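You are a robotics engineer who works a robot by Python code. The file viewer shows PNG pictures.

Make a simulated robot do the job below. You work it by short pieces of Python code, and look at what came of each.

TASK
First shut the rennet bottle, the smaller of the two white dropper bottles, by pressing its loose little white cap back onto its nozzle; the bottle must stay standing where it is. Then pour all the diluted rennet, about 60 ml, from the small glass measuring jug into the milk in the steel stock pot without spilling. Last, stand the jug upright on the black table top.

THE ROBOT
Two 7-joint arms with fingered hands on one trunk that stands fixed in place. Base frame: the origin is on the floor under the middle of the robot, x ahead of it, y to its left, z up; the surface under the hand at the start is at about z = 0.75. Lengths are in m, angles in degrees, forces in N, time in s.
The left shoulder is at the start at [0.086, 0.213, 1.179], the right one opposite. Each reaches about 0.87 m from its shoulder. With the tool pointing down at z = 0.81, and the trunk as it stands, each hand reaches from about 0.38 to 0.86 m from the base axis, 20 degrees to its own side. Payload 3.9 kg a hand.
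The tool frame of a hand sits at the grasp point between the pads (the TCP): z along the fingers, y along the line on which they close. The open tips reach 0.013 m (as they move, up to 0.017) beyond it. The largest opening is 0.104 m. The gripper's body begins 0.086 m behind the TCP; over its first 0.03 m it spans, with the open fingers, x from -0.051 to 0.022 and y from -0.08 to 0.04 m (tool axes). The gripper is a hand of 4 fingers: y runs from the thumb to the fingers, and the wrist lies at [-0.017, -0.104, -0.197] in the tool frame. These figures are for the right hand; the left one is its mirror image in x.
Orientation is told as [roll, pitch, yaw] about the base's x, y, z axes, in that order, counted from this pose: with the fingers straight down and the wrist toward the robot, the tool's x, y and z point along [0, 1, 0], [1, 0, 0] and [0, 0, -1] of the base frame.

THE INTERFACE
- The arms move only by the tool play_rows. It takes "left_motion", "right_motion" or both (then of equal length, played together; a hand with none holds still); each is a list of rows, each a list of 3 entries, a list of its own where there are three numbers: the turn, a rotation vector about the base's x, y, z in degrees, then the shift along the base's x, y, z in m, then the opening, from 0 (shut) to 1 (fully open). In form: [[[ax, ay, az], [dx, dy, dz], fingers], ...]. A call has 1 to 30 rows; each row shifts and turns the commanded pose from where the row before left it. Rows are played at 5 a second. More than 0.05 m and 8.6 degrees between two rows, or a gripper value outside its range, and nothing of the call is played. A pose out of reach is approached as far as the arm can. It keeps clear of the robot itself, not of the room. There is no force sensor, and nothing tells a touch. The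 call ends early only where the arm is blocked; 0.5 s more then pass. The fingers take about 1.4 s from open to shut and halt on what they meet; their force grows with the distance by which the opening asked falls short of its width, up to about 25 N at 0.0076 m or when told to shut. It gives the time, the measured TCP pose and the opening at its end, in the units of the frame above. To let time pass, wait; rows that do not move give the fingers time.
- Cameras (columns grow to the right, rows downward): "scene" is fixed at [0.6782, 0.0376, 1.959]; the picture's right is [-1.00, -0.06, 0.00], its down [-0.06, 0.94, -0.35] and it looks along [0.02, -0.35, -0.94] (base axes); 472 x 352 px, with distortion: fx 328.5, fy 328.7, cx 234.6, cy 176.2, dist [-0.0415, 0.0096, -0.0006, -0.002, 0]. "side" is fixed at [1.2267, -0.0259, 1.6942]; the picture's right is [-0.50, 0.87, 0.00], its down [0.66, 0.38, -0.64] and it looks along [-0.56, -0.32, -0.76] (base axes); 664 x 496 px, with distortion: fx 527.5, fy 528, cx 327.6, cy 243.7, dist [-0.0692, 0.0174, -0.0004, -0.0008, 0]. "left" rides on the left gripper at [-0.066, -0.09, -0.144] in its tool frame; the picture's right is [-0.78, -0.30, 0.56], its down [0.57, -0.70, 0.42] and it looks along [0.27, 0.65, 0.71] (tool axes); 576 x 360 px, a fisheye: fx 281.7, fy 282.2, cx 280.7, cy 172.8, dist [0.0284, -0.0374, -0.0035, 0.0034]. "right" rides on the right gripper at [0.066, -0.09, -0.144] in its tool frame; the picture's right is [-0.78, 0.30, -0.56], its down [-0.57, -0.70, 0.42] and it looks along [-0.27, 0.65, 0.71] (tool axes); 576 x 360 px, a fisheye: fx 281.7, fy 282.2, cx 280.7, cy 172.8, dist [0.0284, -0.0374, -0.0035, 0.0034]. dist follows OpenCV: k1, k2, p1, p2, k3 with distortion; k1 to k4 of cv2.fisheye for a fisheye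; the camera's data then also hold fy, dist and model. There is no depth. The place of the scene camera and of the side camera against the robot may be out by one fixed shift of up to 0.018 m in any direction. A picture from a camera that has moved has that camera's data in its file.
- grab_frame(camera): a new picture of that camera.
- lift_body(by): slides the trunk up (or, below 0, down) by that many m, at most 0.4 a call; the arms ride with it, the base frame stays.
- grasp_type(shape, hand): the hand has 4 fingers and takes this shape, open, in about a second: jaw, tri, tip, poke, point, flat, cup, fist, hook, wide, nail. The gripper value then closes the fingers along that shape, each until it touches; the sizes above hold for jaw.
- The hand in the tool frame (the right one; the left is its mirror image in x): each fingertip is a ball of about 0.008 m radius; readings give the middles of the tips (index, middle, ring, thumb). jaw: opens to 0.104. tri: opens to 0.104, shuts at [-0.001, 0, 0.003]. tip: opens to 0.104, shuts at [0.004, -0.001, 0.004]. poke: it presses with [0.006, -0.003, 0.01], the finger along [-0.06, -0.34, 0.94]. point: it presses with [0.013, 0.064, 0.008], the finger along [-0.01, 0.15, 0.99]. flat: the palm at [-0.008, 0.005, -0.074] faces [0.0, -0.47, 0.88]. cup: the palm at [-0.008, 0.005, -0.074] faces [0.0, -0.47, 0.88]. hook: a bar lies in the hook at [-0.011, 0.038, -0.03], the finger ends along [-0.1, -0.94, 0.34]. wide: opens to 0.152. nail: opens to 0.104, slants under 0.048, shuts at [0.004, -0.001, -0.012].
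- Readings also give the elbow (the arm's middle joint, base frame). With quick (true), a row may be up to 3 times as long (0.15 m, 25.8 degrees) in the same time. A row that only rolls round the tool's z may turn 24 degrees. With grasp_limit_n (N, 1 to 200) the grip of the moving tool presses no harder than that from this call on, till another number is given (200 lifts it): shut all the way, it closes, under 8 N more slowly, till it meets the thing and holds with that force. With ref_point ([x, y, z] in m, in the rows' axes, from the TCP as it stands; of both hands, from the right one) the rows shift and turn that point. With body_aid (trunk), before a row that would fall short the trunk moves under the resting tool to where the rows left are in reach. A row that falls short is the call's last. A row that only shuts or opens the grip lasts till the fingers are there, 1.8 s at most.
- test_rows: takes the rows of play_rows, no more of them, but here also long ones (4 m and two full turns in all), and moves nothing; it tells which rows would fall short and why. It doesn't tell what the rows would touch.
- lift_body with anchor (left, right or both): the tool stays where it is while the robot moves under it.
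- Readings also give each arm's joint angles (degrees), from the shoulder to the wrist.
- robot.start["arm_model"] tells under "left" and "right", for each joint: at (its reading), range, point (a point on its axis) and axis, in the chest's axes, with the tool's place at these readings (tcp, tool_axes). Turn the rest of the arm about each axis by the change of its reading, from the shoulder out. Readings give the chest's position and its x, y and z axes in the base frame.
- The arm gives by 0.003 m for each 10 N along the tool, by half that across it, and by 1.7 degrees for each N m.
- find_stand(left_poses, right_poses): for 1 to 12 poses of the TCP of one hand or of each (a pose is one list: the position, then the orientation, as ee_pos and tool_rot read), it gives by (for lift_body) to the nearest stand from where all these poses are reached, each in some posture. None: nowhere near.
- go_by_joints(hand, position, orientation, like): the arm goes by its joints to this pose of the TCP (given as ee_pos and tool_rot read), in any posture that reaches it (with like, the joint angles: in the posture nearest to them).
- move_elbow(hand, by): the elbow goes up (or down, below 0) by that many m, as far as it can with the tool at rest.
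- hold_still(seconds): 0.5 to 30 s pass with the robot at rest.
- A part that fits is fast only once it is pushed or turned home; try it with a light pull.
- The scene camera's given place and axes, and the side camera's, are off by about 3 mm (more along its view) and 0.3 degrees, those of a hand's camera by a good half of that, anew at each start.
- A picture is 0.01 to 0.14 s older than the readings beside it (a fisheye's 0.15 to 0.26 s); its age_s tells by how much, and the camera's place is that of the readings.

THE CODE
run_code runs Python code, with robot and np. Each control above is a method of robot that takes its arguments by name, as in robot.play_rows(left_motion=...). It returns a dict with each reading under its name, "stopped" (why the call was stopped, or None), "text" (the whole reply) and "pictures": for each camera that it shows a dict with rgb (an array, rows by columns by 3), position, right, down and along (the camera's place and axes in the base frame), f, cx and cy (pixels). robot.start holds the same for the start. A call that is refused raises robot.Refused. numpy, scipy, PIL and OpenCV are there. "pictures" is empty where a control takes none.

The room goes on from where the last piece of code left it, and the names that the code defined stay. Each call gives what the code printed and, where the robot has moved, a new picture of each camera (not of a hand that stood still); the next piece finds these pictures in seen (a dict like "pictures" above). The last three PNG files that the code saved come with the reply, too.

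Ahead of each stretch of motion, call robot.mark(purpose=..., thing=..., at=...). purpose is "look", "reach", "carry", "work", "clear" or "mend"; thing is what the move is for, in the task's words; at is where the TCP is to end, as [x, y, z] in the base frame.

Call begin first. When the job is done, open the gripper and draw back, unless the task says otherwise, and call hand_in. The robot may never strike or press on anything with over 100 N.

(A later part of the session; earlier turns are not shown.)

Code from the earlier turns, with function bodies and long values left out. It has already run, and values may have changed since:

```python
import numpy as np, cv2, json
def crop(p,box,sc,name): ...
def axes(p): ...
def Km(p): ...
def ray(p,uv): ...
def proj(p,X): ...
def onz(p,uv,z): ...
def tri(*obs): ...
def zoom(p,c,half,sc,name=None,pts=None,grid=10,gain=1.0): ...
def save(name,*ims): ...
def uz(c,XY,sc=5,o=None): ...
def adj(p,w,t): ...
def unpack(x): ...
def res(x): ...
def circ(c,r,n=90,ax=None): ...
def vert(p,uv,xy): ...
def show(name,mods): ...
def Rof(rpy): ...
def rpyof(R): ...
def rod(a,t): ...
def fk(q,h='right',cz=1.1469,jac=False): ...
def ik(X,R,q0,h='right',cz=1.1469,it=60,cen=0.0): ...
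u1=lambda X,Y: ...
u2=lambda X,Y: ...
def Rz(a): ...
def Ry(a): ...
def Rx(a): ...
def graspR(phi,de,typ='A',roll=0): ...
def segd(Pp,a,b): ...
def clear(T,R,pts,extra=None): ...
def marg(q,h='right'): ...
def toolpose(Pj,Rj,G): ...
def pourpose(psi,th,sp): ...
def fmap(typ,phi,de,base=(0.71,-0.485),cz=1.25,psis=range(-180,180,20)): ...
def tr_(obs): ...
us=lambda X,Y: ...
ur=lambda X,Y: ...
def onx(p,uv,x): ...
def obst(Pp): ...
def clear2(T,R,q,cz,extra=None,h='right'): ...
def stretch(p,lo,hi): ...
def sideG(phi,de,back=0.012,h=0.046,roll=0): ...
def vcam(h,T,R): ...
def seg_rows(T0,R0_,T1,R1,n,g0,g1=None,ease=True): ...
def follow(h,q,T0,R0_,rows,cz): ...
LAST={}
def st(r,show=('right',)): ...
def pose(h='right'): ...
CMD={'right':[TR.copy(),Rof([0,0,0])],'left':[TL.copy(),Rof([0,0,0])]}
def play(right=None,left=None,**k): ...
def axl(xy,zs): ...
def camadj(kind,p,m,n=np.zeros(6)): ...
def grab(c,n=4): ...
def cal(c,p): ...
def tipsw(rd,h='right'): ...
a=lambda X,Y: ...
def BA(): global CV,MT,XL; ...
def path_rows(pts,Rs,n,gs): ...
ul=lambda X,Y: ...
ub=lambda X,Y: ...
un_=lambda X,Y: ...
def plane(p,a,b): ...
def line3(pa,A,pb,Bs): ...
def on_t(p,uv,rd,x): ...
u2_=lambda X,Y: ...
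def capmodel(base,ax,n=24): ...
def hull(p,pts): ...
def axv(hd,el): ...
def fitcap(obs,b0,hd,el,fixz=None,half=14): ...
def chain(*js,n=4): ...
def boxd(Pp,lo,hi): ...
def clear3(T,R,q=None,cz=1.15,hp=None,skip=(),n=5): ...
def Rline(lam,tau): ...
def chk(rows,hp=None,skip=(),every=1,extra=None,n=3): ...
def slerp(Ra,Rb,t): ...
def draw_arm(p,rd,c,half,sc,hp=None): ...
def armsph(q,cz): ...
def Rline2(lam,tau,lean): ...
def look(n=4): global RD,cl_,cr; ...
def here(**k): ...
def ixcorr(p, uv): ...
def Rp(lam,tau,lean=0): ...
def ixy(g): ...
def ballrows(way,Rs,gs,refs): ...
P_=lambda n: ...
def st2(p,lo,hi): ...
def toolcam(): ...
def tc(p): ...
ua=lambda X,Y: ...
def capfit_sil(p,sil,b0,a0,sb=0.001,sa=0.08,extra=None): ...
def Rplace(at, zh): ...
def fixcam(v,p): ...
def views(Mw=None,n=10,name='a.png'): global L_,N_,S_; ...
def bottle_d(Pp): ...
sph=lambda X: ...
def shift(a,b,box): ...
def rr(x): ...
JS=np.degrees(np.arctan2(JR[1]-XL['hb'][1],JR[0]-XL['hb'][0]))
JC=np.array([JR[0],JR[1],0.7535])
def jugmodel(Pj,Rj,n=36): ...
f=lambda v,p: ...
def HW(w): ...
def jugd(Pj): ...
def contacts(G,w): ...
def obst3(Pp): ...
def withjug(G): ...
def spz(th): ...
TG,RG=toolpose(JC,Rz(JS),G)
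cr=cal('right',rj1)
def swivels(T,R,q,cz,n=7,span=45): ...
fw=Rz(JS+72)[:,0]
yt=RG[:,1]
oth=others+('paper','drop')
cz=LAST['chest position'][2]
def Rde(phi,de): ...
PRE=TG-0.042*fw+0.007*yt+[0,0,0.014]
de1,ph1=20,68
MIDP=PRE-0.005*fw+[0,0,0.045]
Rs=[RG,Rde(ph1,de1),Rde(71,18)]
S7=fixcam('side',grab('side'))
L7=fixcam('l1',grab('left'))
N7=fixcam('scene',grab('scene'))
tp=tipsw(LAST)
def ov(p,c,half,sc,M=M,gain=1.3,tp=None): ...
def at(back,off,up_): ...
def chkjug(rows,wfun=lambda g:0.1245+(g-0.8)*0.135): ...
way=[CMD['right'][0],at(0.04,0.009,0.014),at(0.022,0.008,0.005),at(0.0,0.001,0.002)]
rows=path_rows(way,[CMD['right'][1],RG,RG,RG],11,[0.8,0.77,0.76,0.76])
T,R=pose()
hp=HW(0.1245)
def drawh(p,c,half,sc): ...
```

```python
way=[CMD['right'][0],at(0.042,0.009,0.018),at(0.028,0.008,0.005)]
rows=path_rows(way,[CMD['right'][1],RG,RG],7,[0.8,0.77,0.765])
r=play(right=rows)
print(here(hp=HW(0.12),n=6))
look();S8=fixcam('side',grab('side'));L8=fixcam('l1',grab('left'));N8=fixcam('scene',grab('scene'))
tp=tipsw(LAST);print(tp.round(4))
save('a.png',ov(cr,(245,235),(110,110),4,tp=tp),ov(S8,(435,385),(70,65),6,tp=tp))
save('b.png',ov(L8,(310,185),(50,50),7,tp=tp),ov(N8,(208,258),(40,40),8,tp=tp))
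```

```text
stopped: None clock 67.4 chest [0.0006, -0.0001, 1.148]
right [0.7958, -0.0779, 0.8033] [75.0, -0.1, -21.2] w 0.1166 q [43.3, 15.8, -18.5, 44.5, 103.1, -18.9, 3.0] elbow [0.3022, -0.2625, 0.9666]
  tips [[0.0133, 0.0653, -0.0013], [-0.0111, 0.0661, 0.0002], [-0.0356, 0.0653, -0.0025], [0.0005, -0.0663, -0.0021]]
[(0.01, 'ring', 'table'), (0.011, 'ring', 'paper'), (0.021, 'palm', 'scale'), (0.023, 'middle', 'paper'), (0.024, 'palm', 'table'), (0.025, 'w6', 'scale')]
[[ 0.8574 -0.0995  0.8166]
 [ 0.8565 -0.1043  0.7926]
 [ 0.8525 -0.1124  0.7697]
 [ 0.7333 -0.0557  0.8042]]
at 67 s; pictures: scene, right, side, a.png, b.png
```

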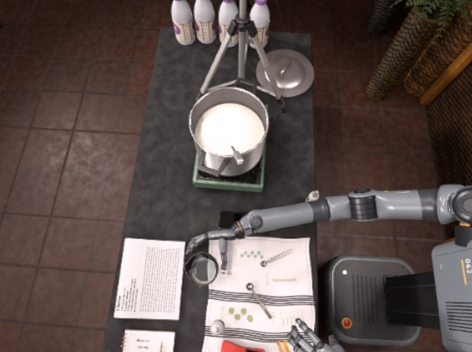

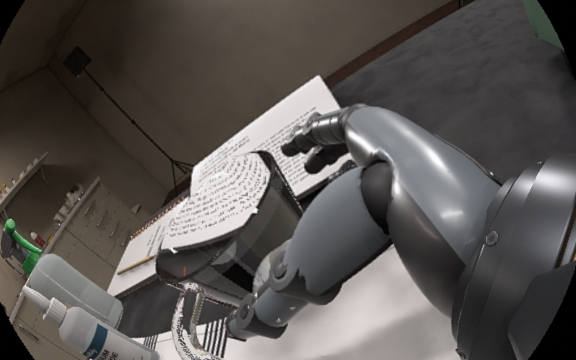

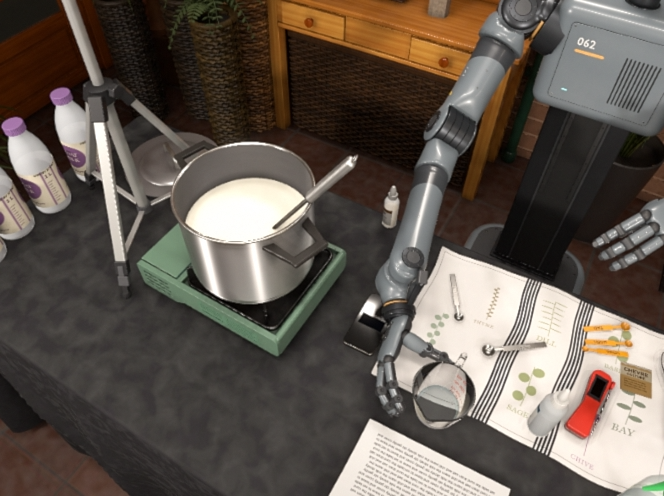

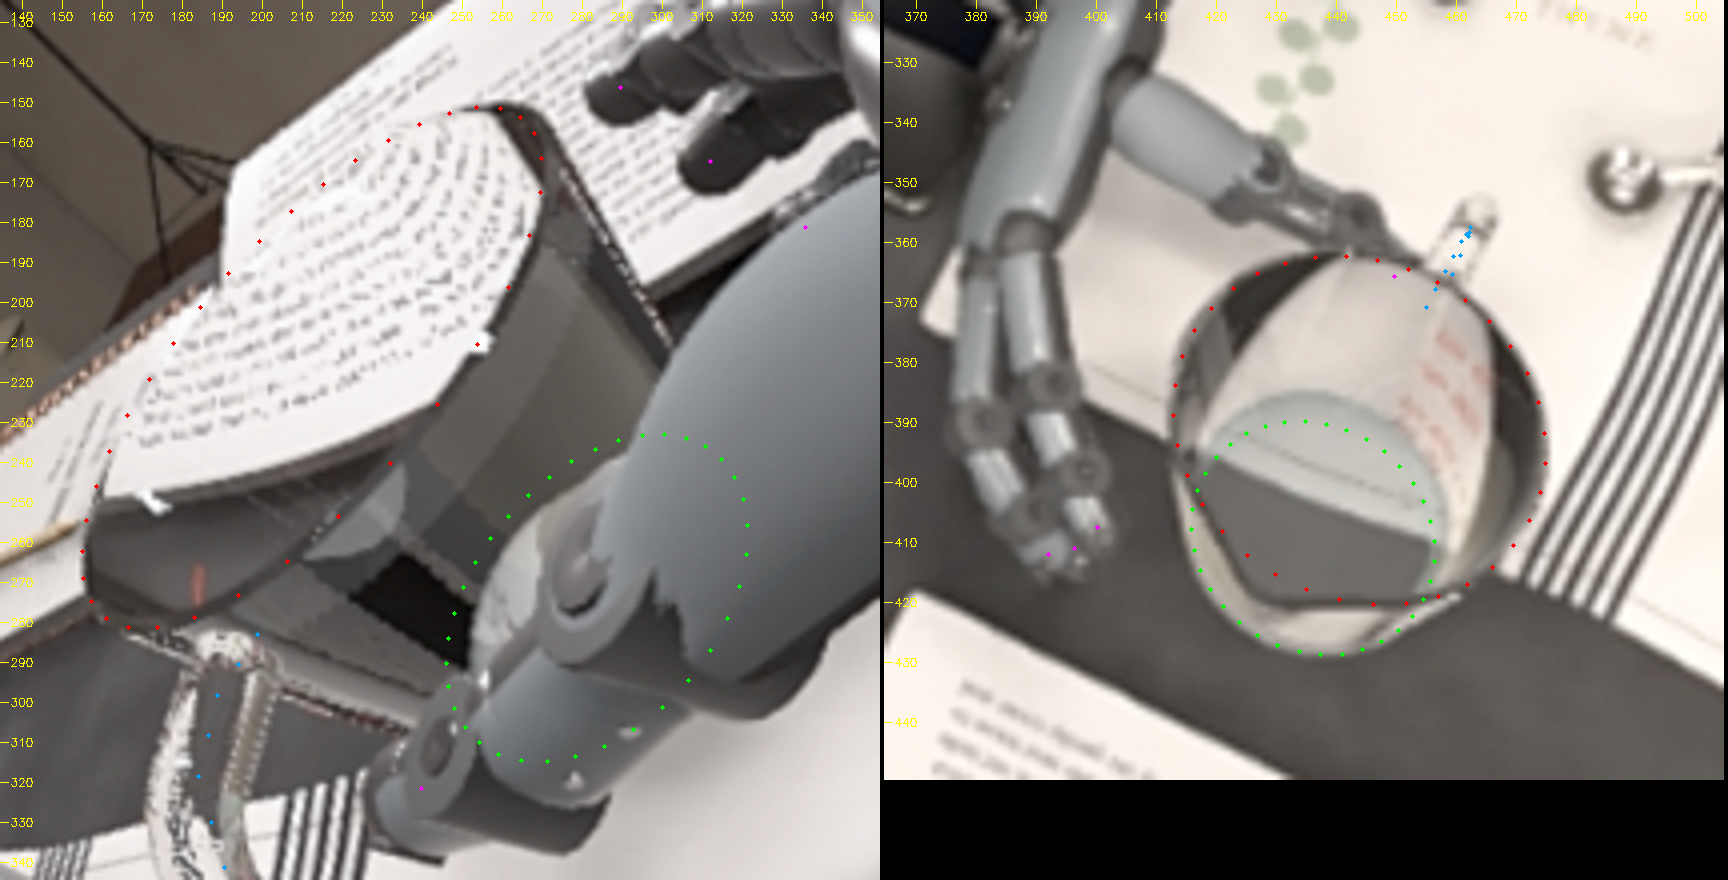

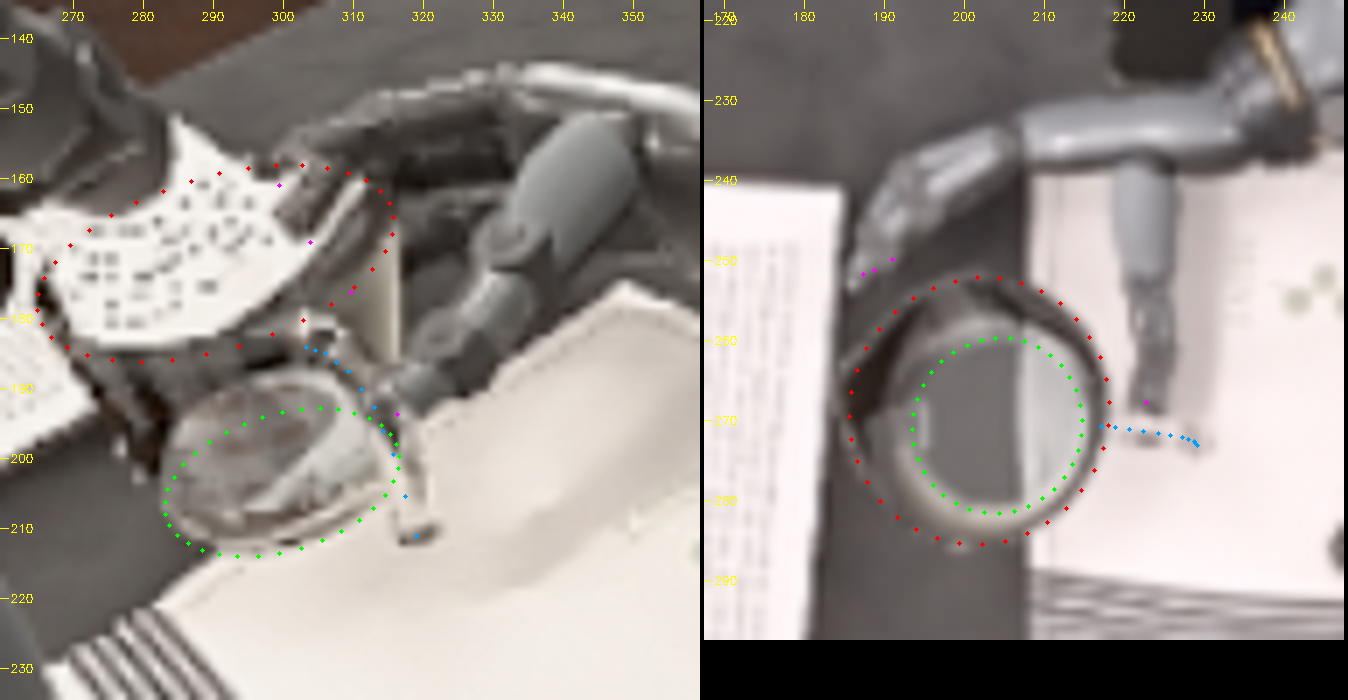

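```python
way=[CMD['right'][0],at(0.014,0.006,0.003),at(0.0,0.002,0.0015)]
rows=path_rows(way,[CMD['right'][1],RG,RG],5,[0.765,0.765,0.765])
r=play(right=rows)
print(here(hp=HW(0.117),n=4))
look();S9=fixcam('side',grab('side'));L9=fixcam('l1',grab('left'));N9=fixcam('scene',grab('scene'))
tp=tipsw(LAST);print(tp.round(4))
T,R=pose();print(contacts((Rz(JS).T@(T-JC),Rz(JS).T@R),LAST['right_width']))
save('a.png',ov(cr,(265,235),(110,110),4,tp=tp),ov(S9,(435,385),(70,65),6,tp=tp))
save('b.png',ov(L9,(310,185),(50,50),7,tp=tp),ov(N9,(208,262),(40,40),8,tp=tp))
```

```text
stopped: None clock 68.9 chest [0.0006, -0.0002, 1.148]
right [0.8012, -0.0485, 0.8] [75.0, -0.1, -21.2] w 0.1166 q [46.6, 11.2, -15.0, 38.2, 103.6, -18.9, -2.6] elbow [0.3146, -0.236, 0.9747]
  tips [[0.0133, 0.0653, -0.0013], [-0.0111, 0.0661, 0.0002], [-0.0356, 0.0653, -0.0025], [0.0005, -0.0663, -0.0021]]
[(0.006, 'ring', 'paper'), (0.007, 'ring', 'table'), (0.019, 'middle', 'paper'), (0.021, 'palm', 'table')]
[[ 0.8628 -0.0701  0.8133]
 [ 0.8619 -0.0749  0.7893]
 [ 0.8579 -0.083   0.7664]
 [ 0.7387 -0.0263  0.8009]]
index:3mm@5,27deg h67 | middle:16mm@12,1deg h35 | ring:21mm@12,10deg h13 | thumb:1mm@6,32deg h57 handle 6 | palm:16mm@0,76deg h74
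at 69 s; pictures: scene, right, side, a.png, b.png
```

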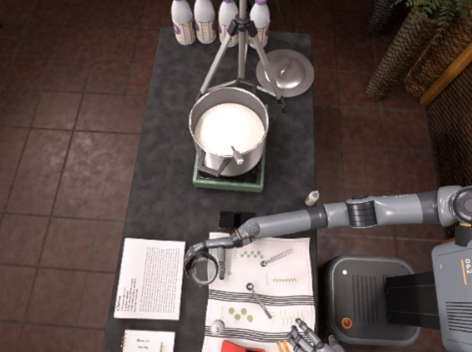

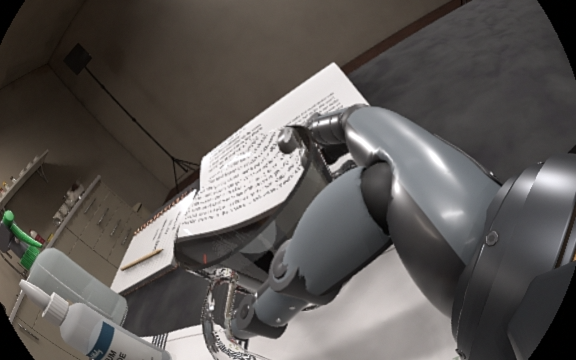

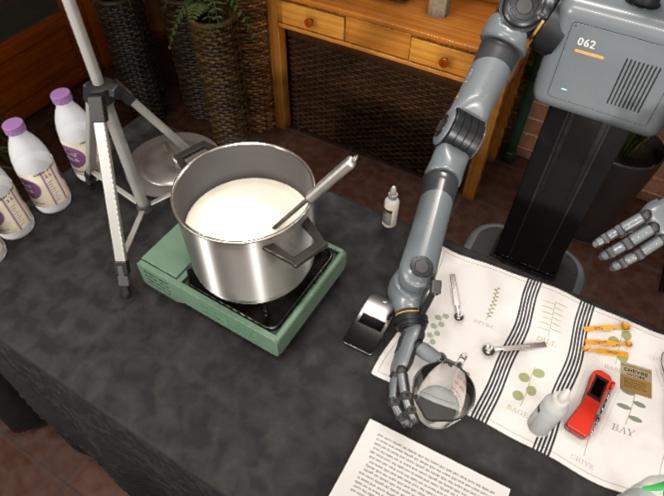

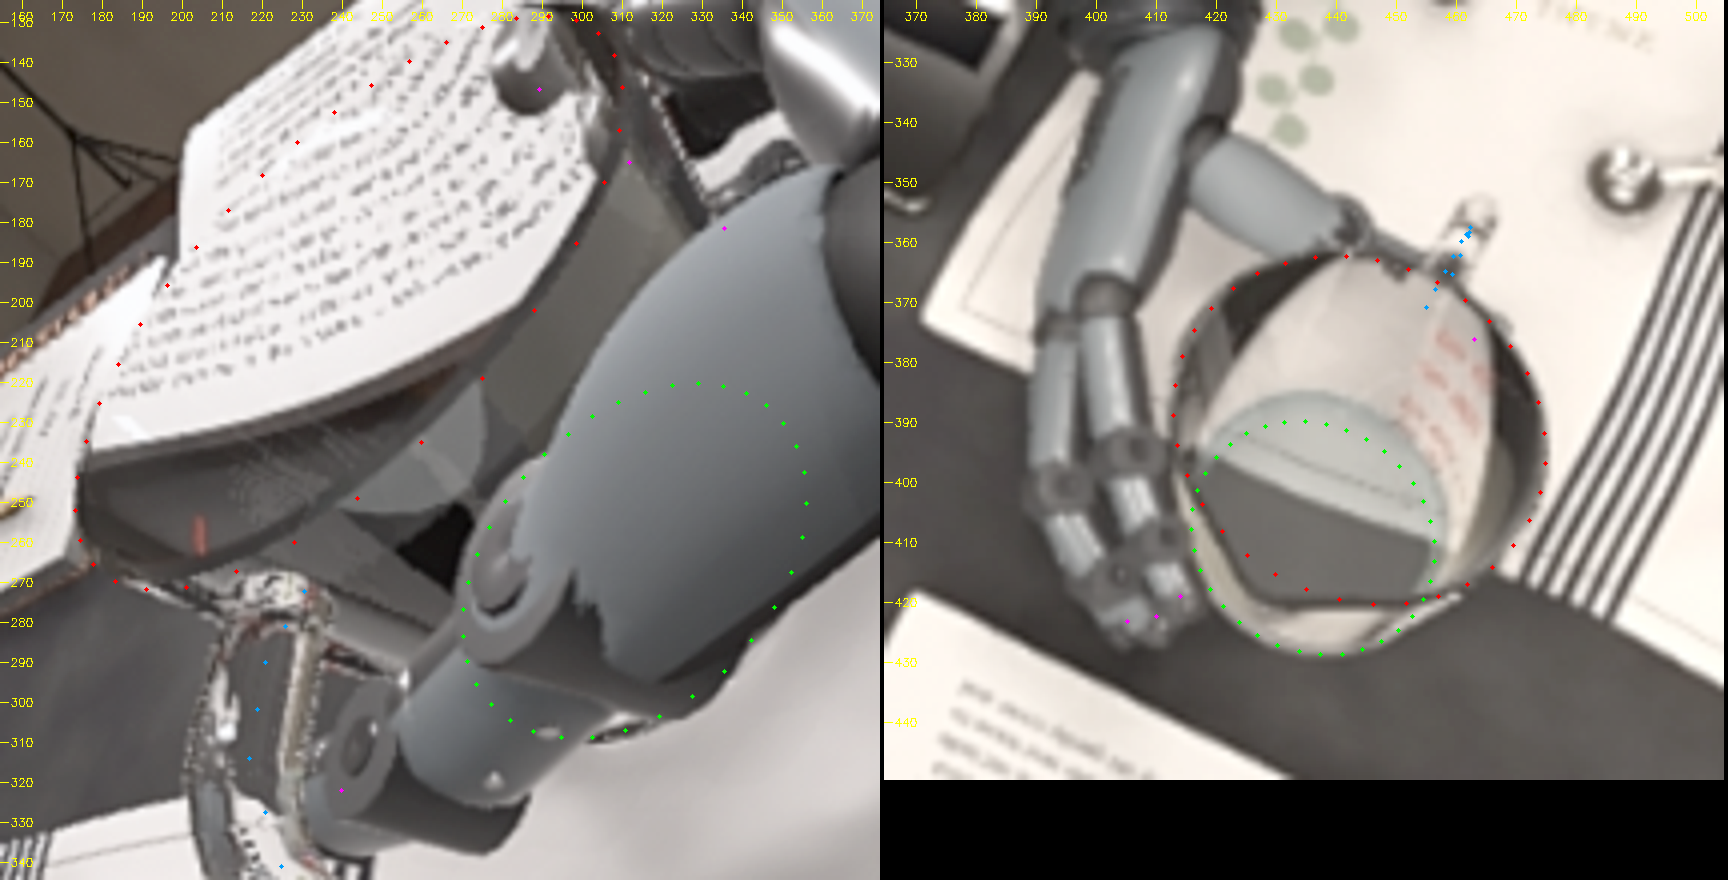

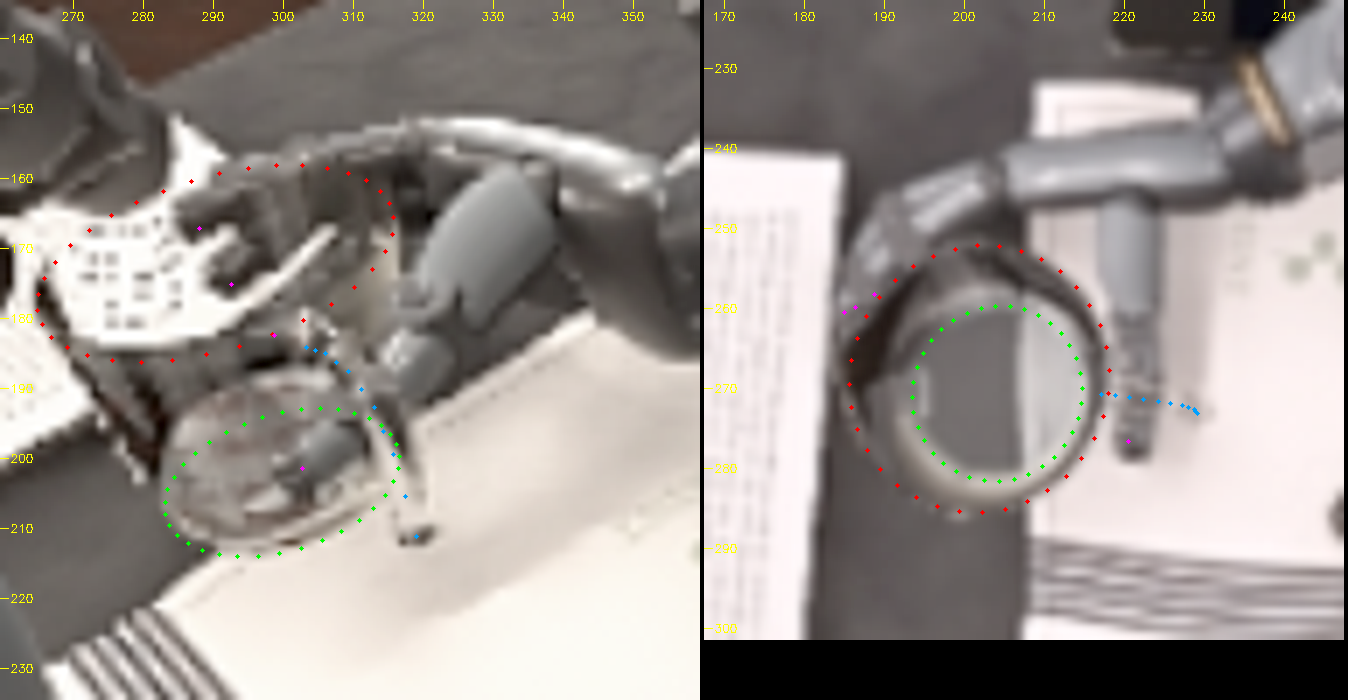

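```python
Z=[0,0,0]
d=(-0.001*yt).tolist()
r=play(right=[[Z,d,0.70],[Z,Z,0.62],[Z,Z,0.52],[Z,Z,0.0]],grasp_limit_n=18)
print(r['text'][:900])
look();S10=fixcam('side',grab('side'));L10=fixcam('l1',grab('left'));N10=fixcam('scene',grab('scene'))
tp=tipsw(LAST);print(tp.round(4))
save('a.png',ov(cr,(265,225),(110,120),4,tp=tp),ov(S10,(435,385),(70,65),6,tp=tp))
save('b.png',ov(L10,(310,185),(50,50),7,tp=tp),ov(N10,(208,262),(40,40),8,tp=tp))
```

```text
stopped: None clock 70.5 chest [0.0006, -0.0003, 1.148]
right [0.8, -0.0494, 0.7997] [75.0, 0.0, -21.2] w 0.1012 q [46.1, 11.5, -16.0, 39.3, 103.2, -18.3, -1.2] elbow [0.3109, -0.2367, 0.9729]
  tips [[0.0114, 0.0597, 0.0024], [-0.0106, 0.0524, 0.0044], [-0.0343, 0.0505, -0.0005], [0.0, -0.0585, 0.0015]]
clock: 70.5
left_ee_pos: [0.4689, 0.1098, 0.9903]
left_tool_rot: [-25.0, -22.0, -16.7]
left_width: 0.1035
left_shape: jaw
left_fingertips: [[-0.0117, 0.0591, 0.0032], [0.0111, 0.0594, 0.0039], [0.035, 0.06, 0.0006], [-0.0004, -0.0603, 0.0003]]
left_joint angles: [53.5, 102.4, -59.6, 133.6, -113.4, 13.1, -122.5]
left_elbow: [0.1358, 0.4966, 1.2256]
right_ee_pos: [0.8, -0.0494, 0.7997]
right_tool_rot: [75.0, 0.0, -21.2]
right_width: 0.1012
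right_shape: wide
right_fingertips: [[0.0114, 0.0597, 0.0024], [-0.0106, 0.0524, 0.0044], [-0.0343, 0.0505, -0.0005], [0.0, -0.0585, 0.0015]]
right_joint angles: [46.1, 11.5, -16.0, 39.3, 103.2, -18.3, -1.2]
right_elbow: [0.3109, -0.2367, 0.9729]
right joints allow a turn about the tool's z of: [0.0, 0.0]
trunk travel left (down, up): [-0.6, 0.34]
chest position: [0.0006, -0.0003, 1.148]
chest axes: [[1.0, -0.0001, -0.0002], [0.0001, 1.0, 0.0001], [0.000
[[ 0.8576 -0.0661  0.8101]
 [ 0.8494 -0.0669  0.7883]
 [ 0.8437 -0.0764  0.7667]
 [ 0.746  -0.0269  0.7993]]
at 71 s; pictures: scene, right, side, a.png, b.png
```

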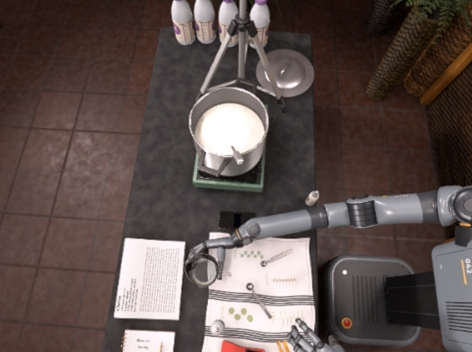

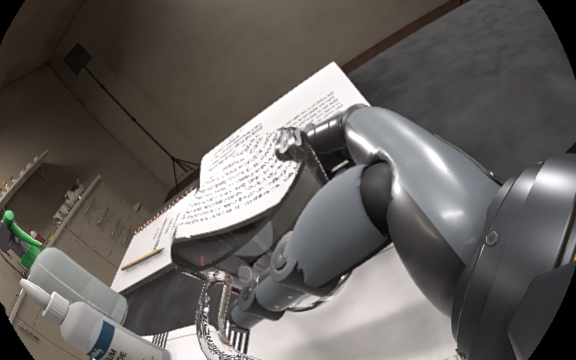

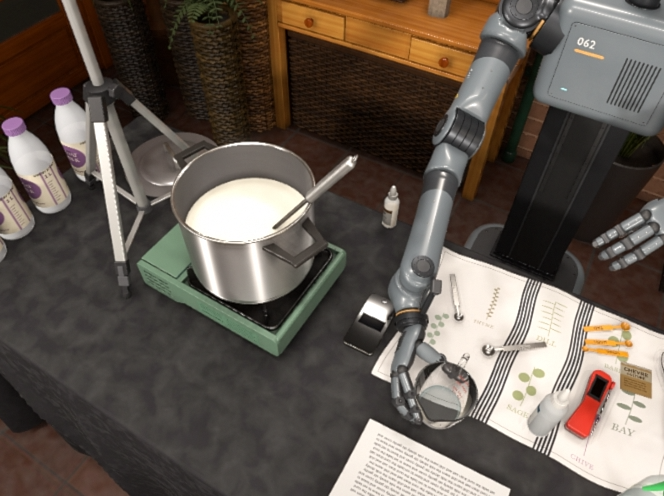

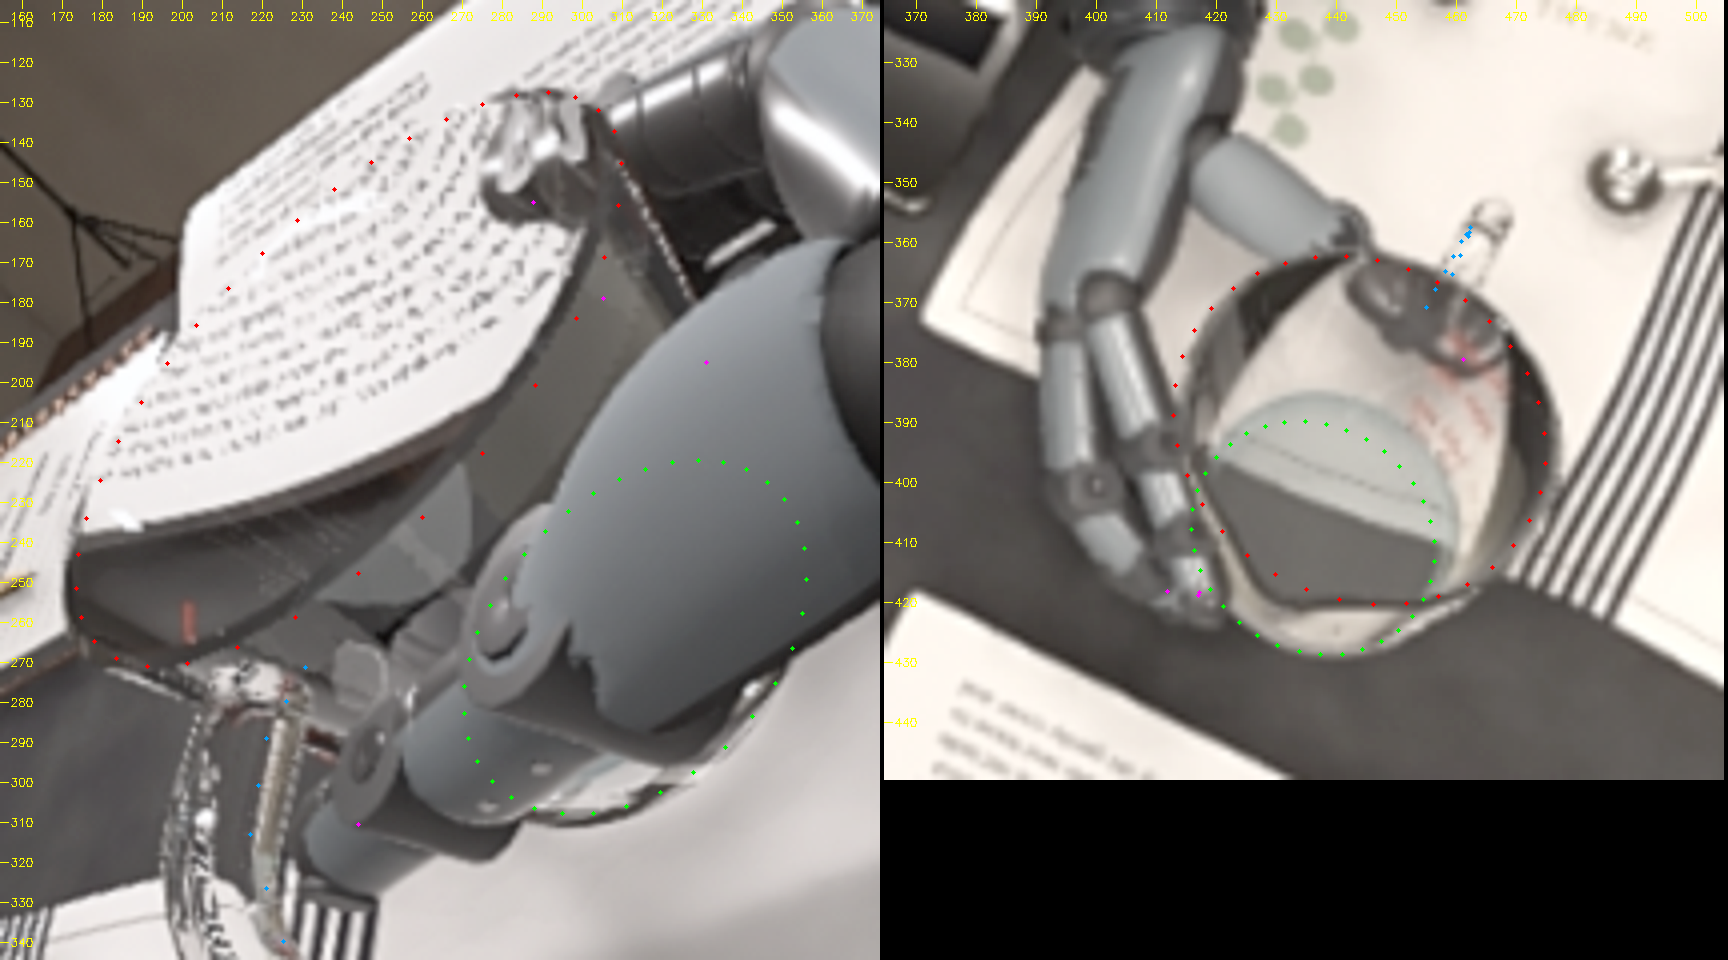

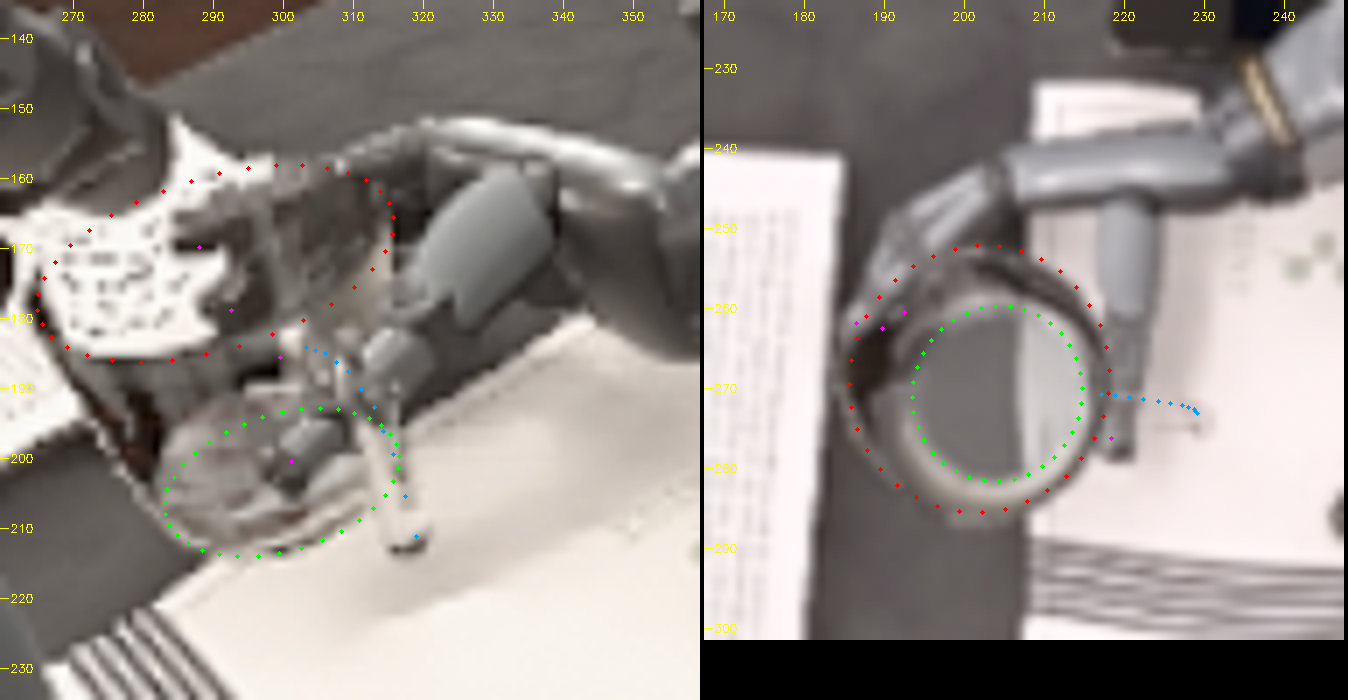

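```python
crG=cr;RDG=dict(LAST)
robot.mark(purpose='carry',thing='measuring jug',at=[0.68,-0.43,1.12])
r=play(right=[[Z,[0,0,0.003],0],[Z,[0,0,0.005],0],[Z,[0,0,0.007],0]])
look();S11=fixcam('side',grab('side'));L11=fixcam('l1',grab('left'));N11=fixcam('scene',grab('scene'))
tp=tipsw(LAST);print(tp.round(4))
dT=np.array(LAST['right_ee_pos'])-np.array(RDG['right_ee_pos']);print(dT)
M1=jugmodel(JC+dT+[0,0.002,0],Rz(JS))
save('a.png',zoom(crG,(265,235),(110,120),4,gain=1.3),zoom(cr,(265,235),(110,120),4,gain=1.3))
save('b.png',ov(L11,(305,180),(50,50),6,M=M1),ov(S11,(440,385),(50,50),6,M=M1),ov(N11,(208,262),(35,35),8,M=M1))
```

```text
stopped: None clock 72.4 chest [0.0015, -0.001, 1.1485]
right [0.7984, -0.0504, 0.8153] [75.0, -0.1, -21.2] w 0.0948 q [44.8, 16.5, -27.3, 47.4, 100.3, -12.6, 13.1] elbow [0.306, -0.261, 0.9709]
  tips [[0.0121, 0.0566, 0.0031], [-0.0115, 0.0537, 0.0036], [-0.0343, 0.0505, -0.0005], [-0.0003, -0.057, 0.0018]]
[[ 0.8534 -0.0651  0.8263]
 [ 0.8487 -0.0694  0.8034]
 [ 0.8422 -0.0774  0.7824]
 [ 0.7459 -0.0282  0.8144]]
[-0.0016 -0.001   0.0156]
at 72 s; pictures: scene, right, side, a.png, b.png
```

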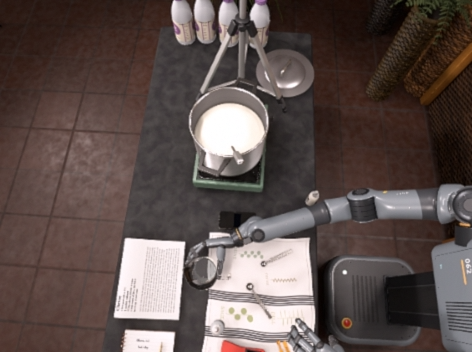

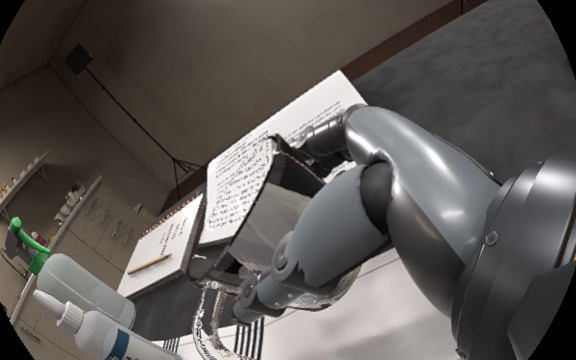

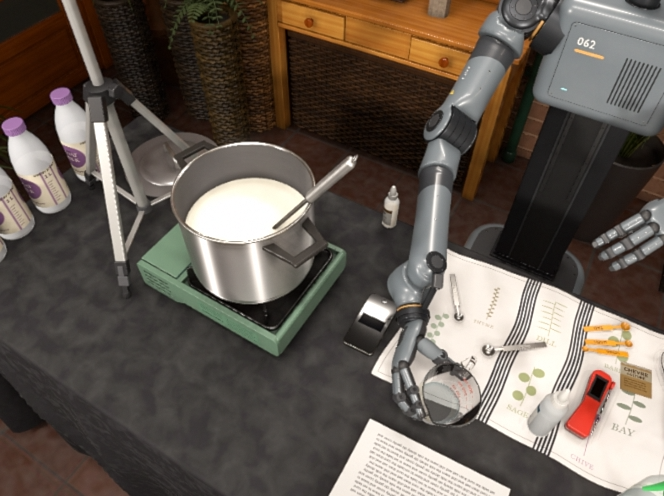

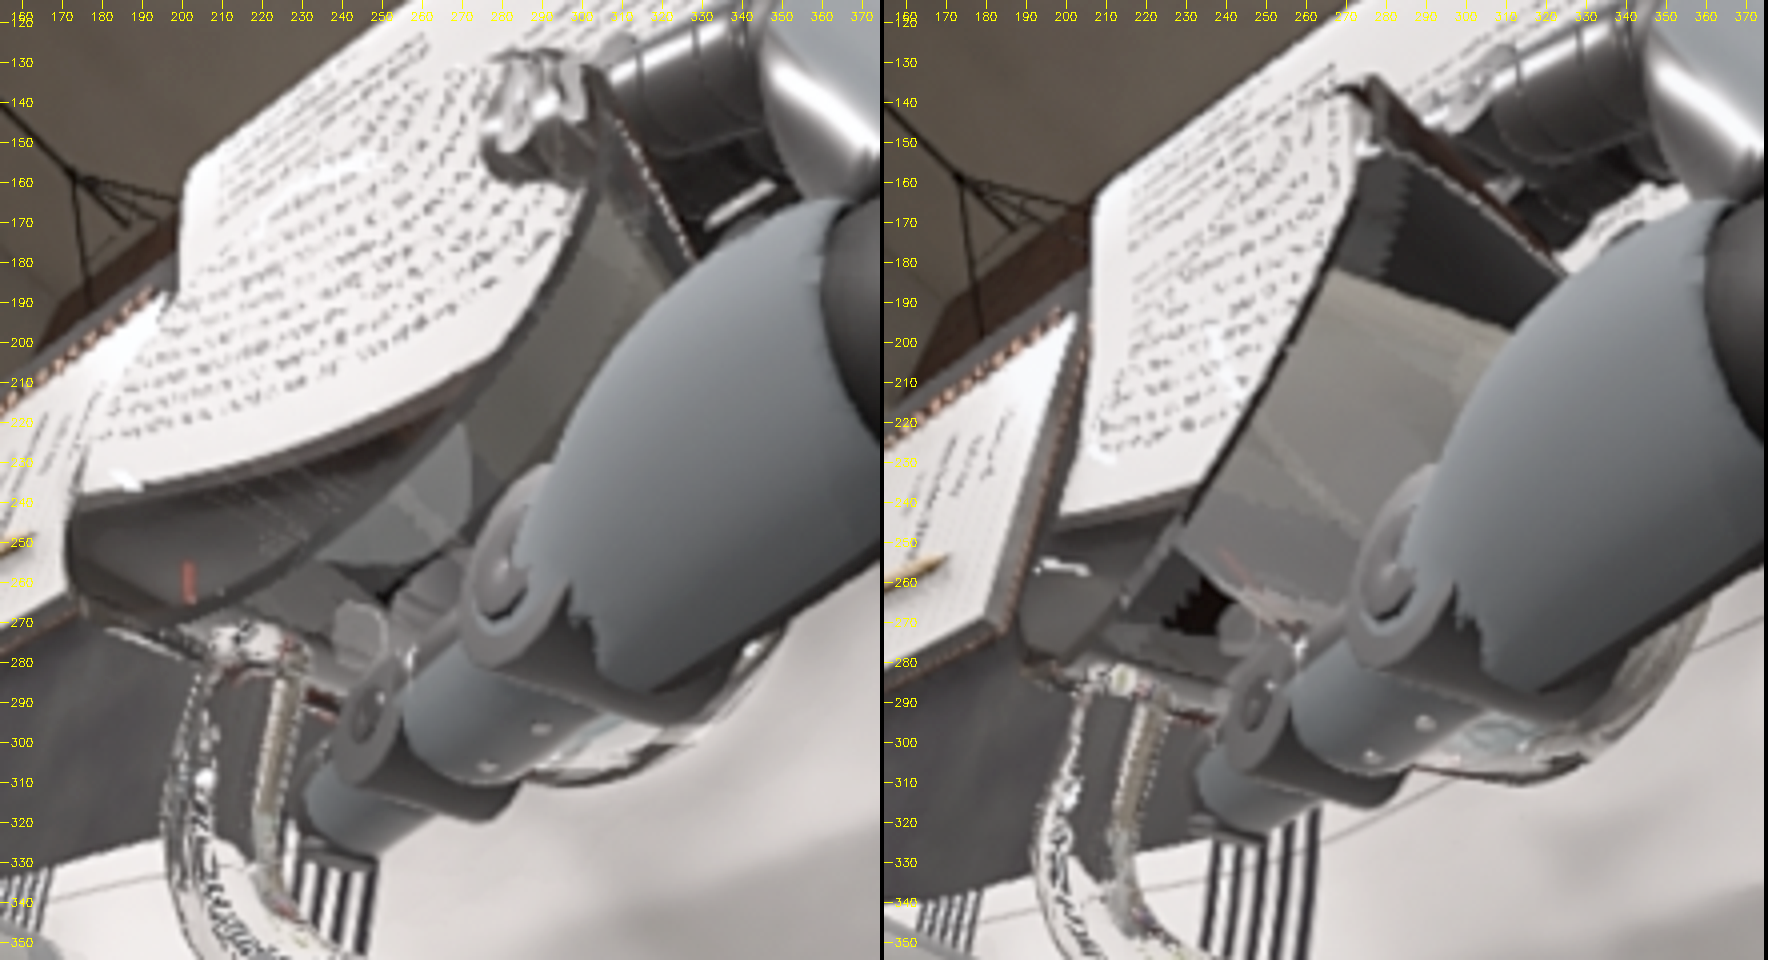

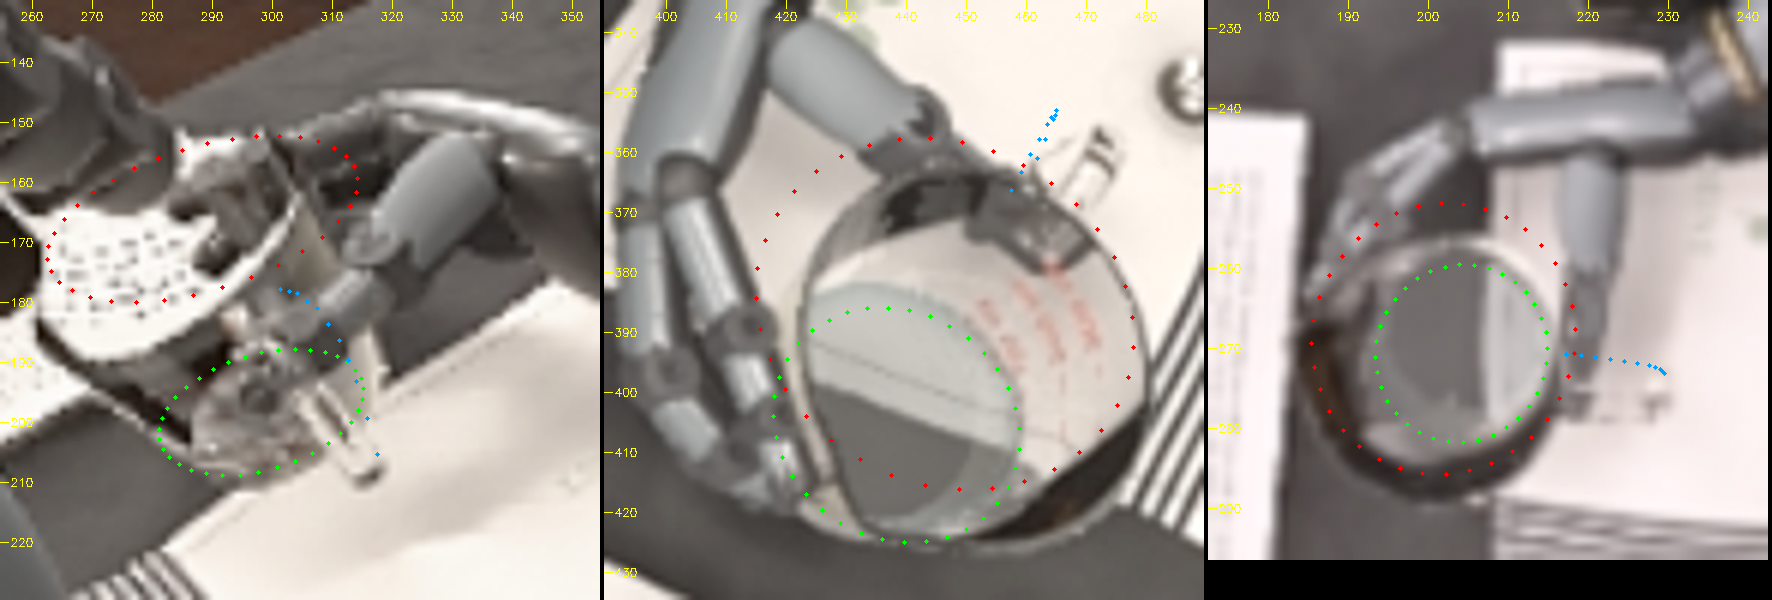

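```python
save('a.png',zoom(S11,(448,388),(45,45),10,gain=1.2,grid=5),zoom(N11,(207,270),(28,28),16,gain=1.4,grid=5))
save('b.png',zoom(L11,(295,185),(45,45),10,gain=1.3,grid=5))
print(cr.keys(), cl_['position'], CV['l1']['position'], np.array(cl_['along']), np.array(CV['l1']['along']))
```

```text
dict_keys(['position', 'right', 'down', 'along', 'f', 'cx', 'cy', 'fy', 'dist', 'model', 'age_s', 'rgb']) [0.33346023 0.15165176 1.10055752] [0.3333163  0.1520516  1.10142567] [ 0.83104443 -0.3140177  -0.45913985] [ 0.83080854 -0.31544384 -0.4586086 ]
at 72 s; pictures: a.png, b.png
```

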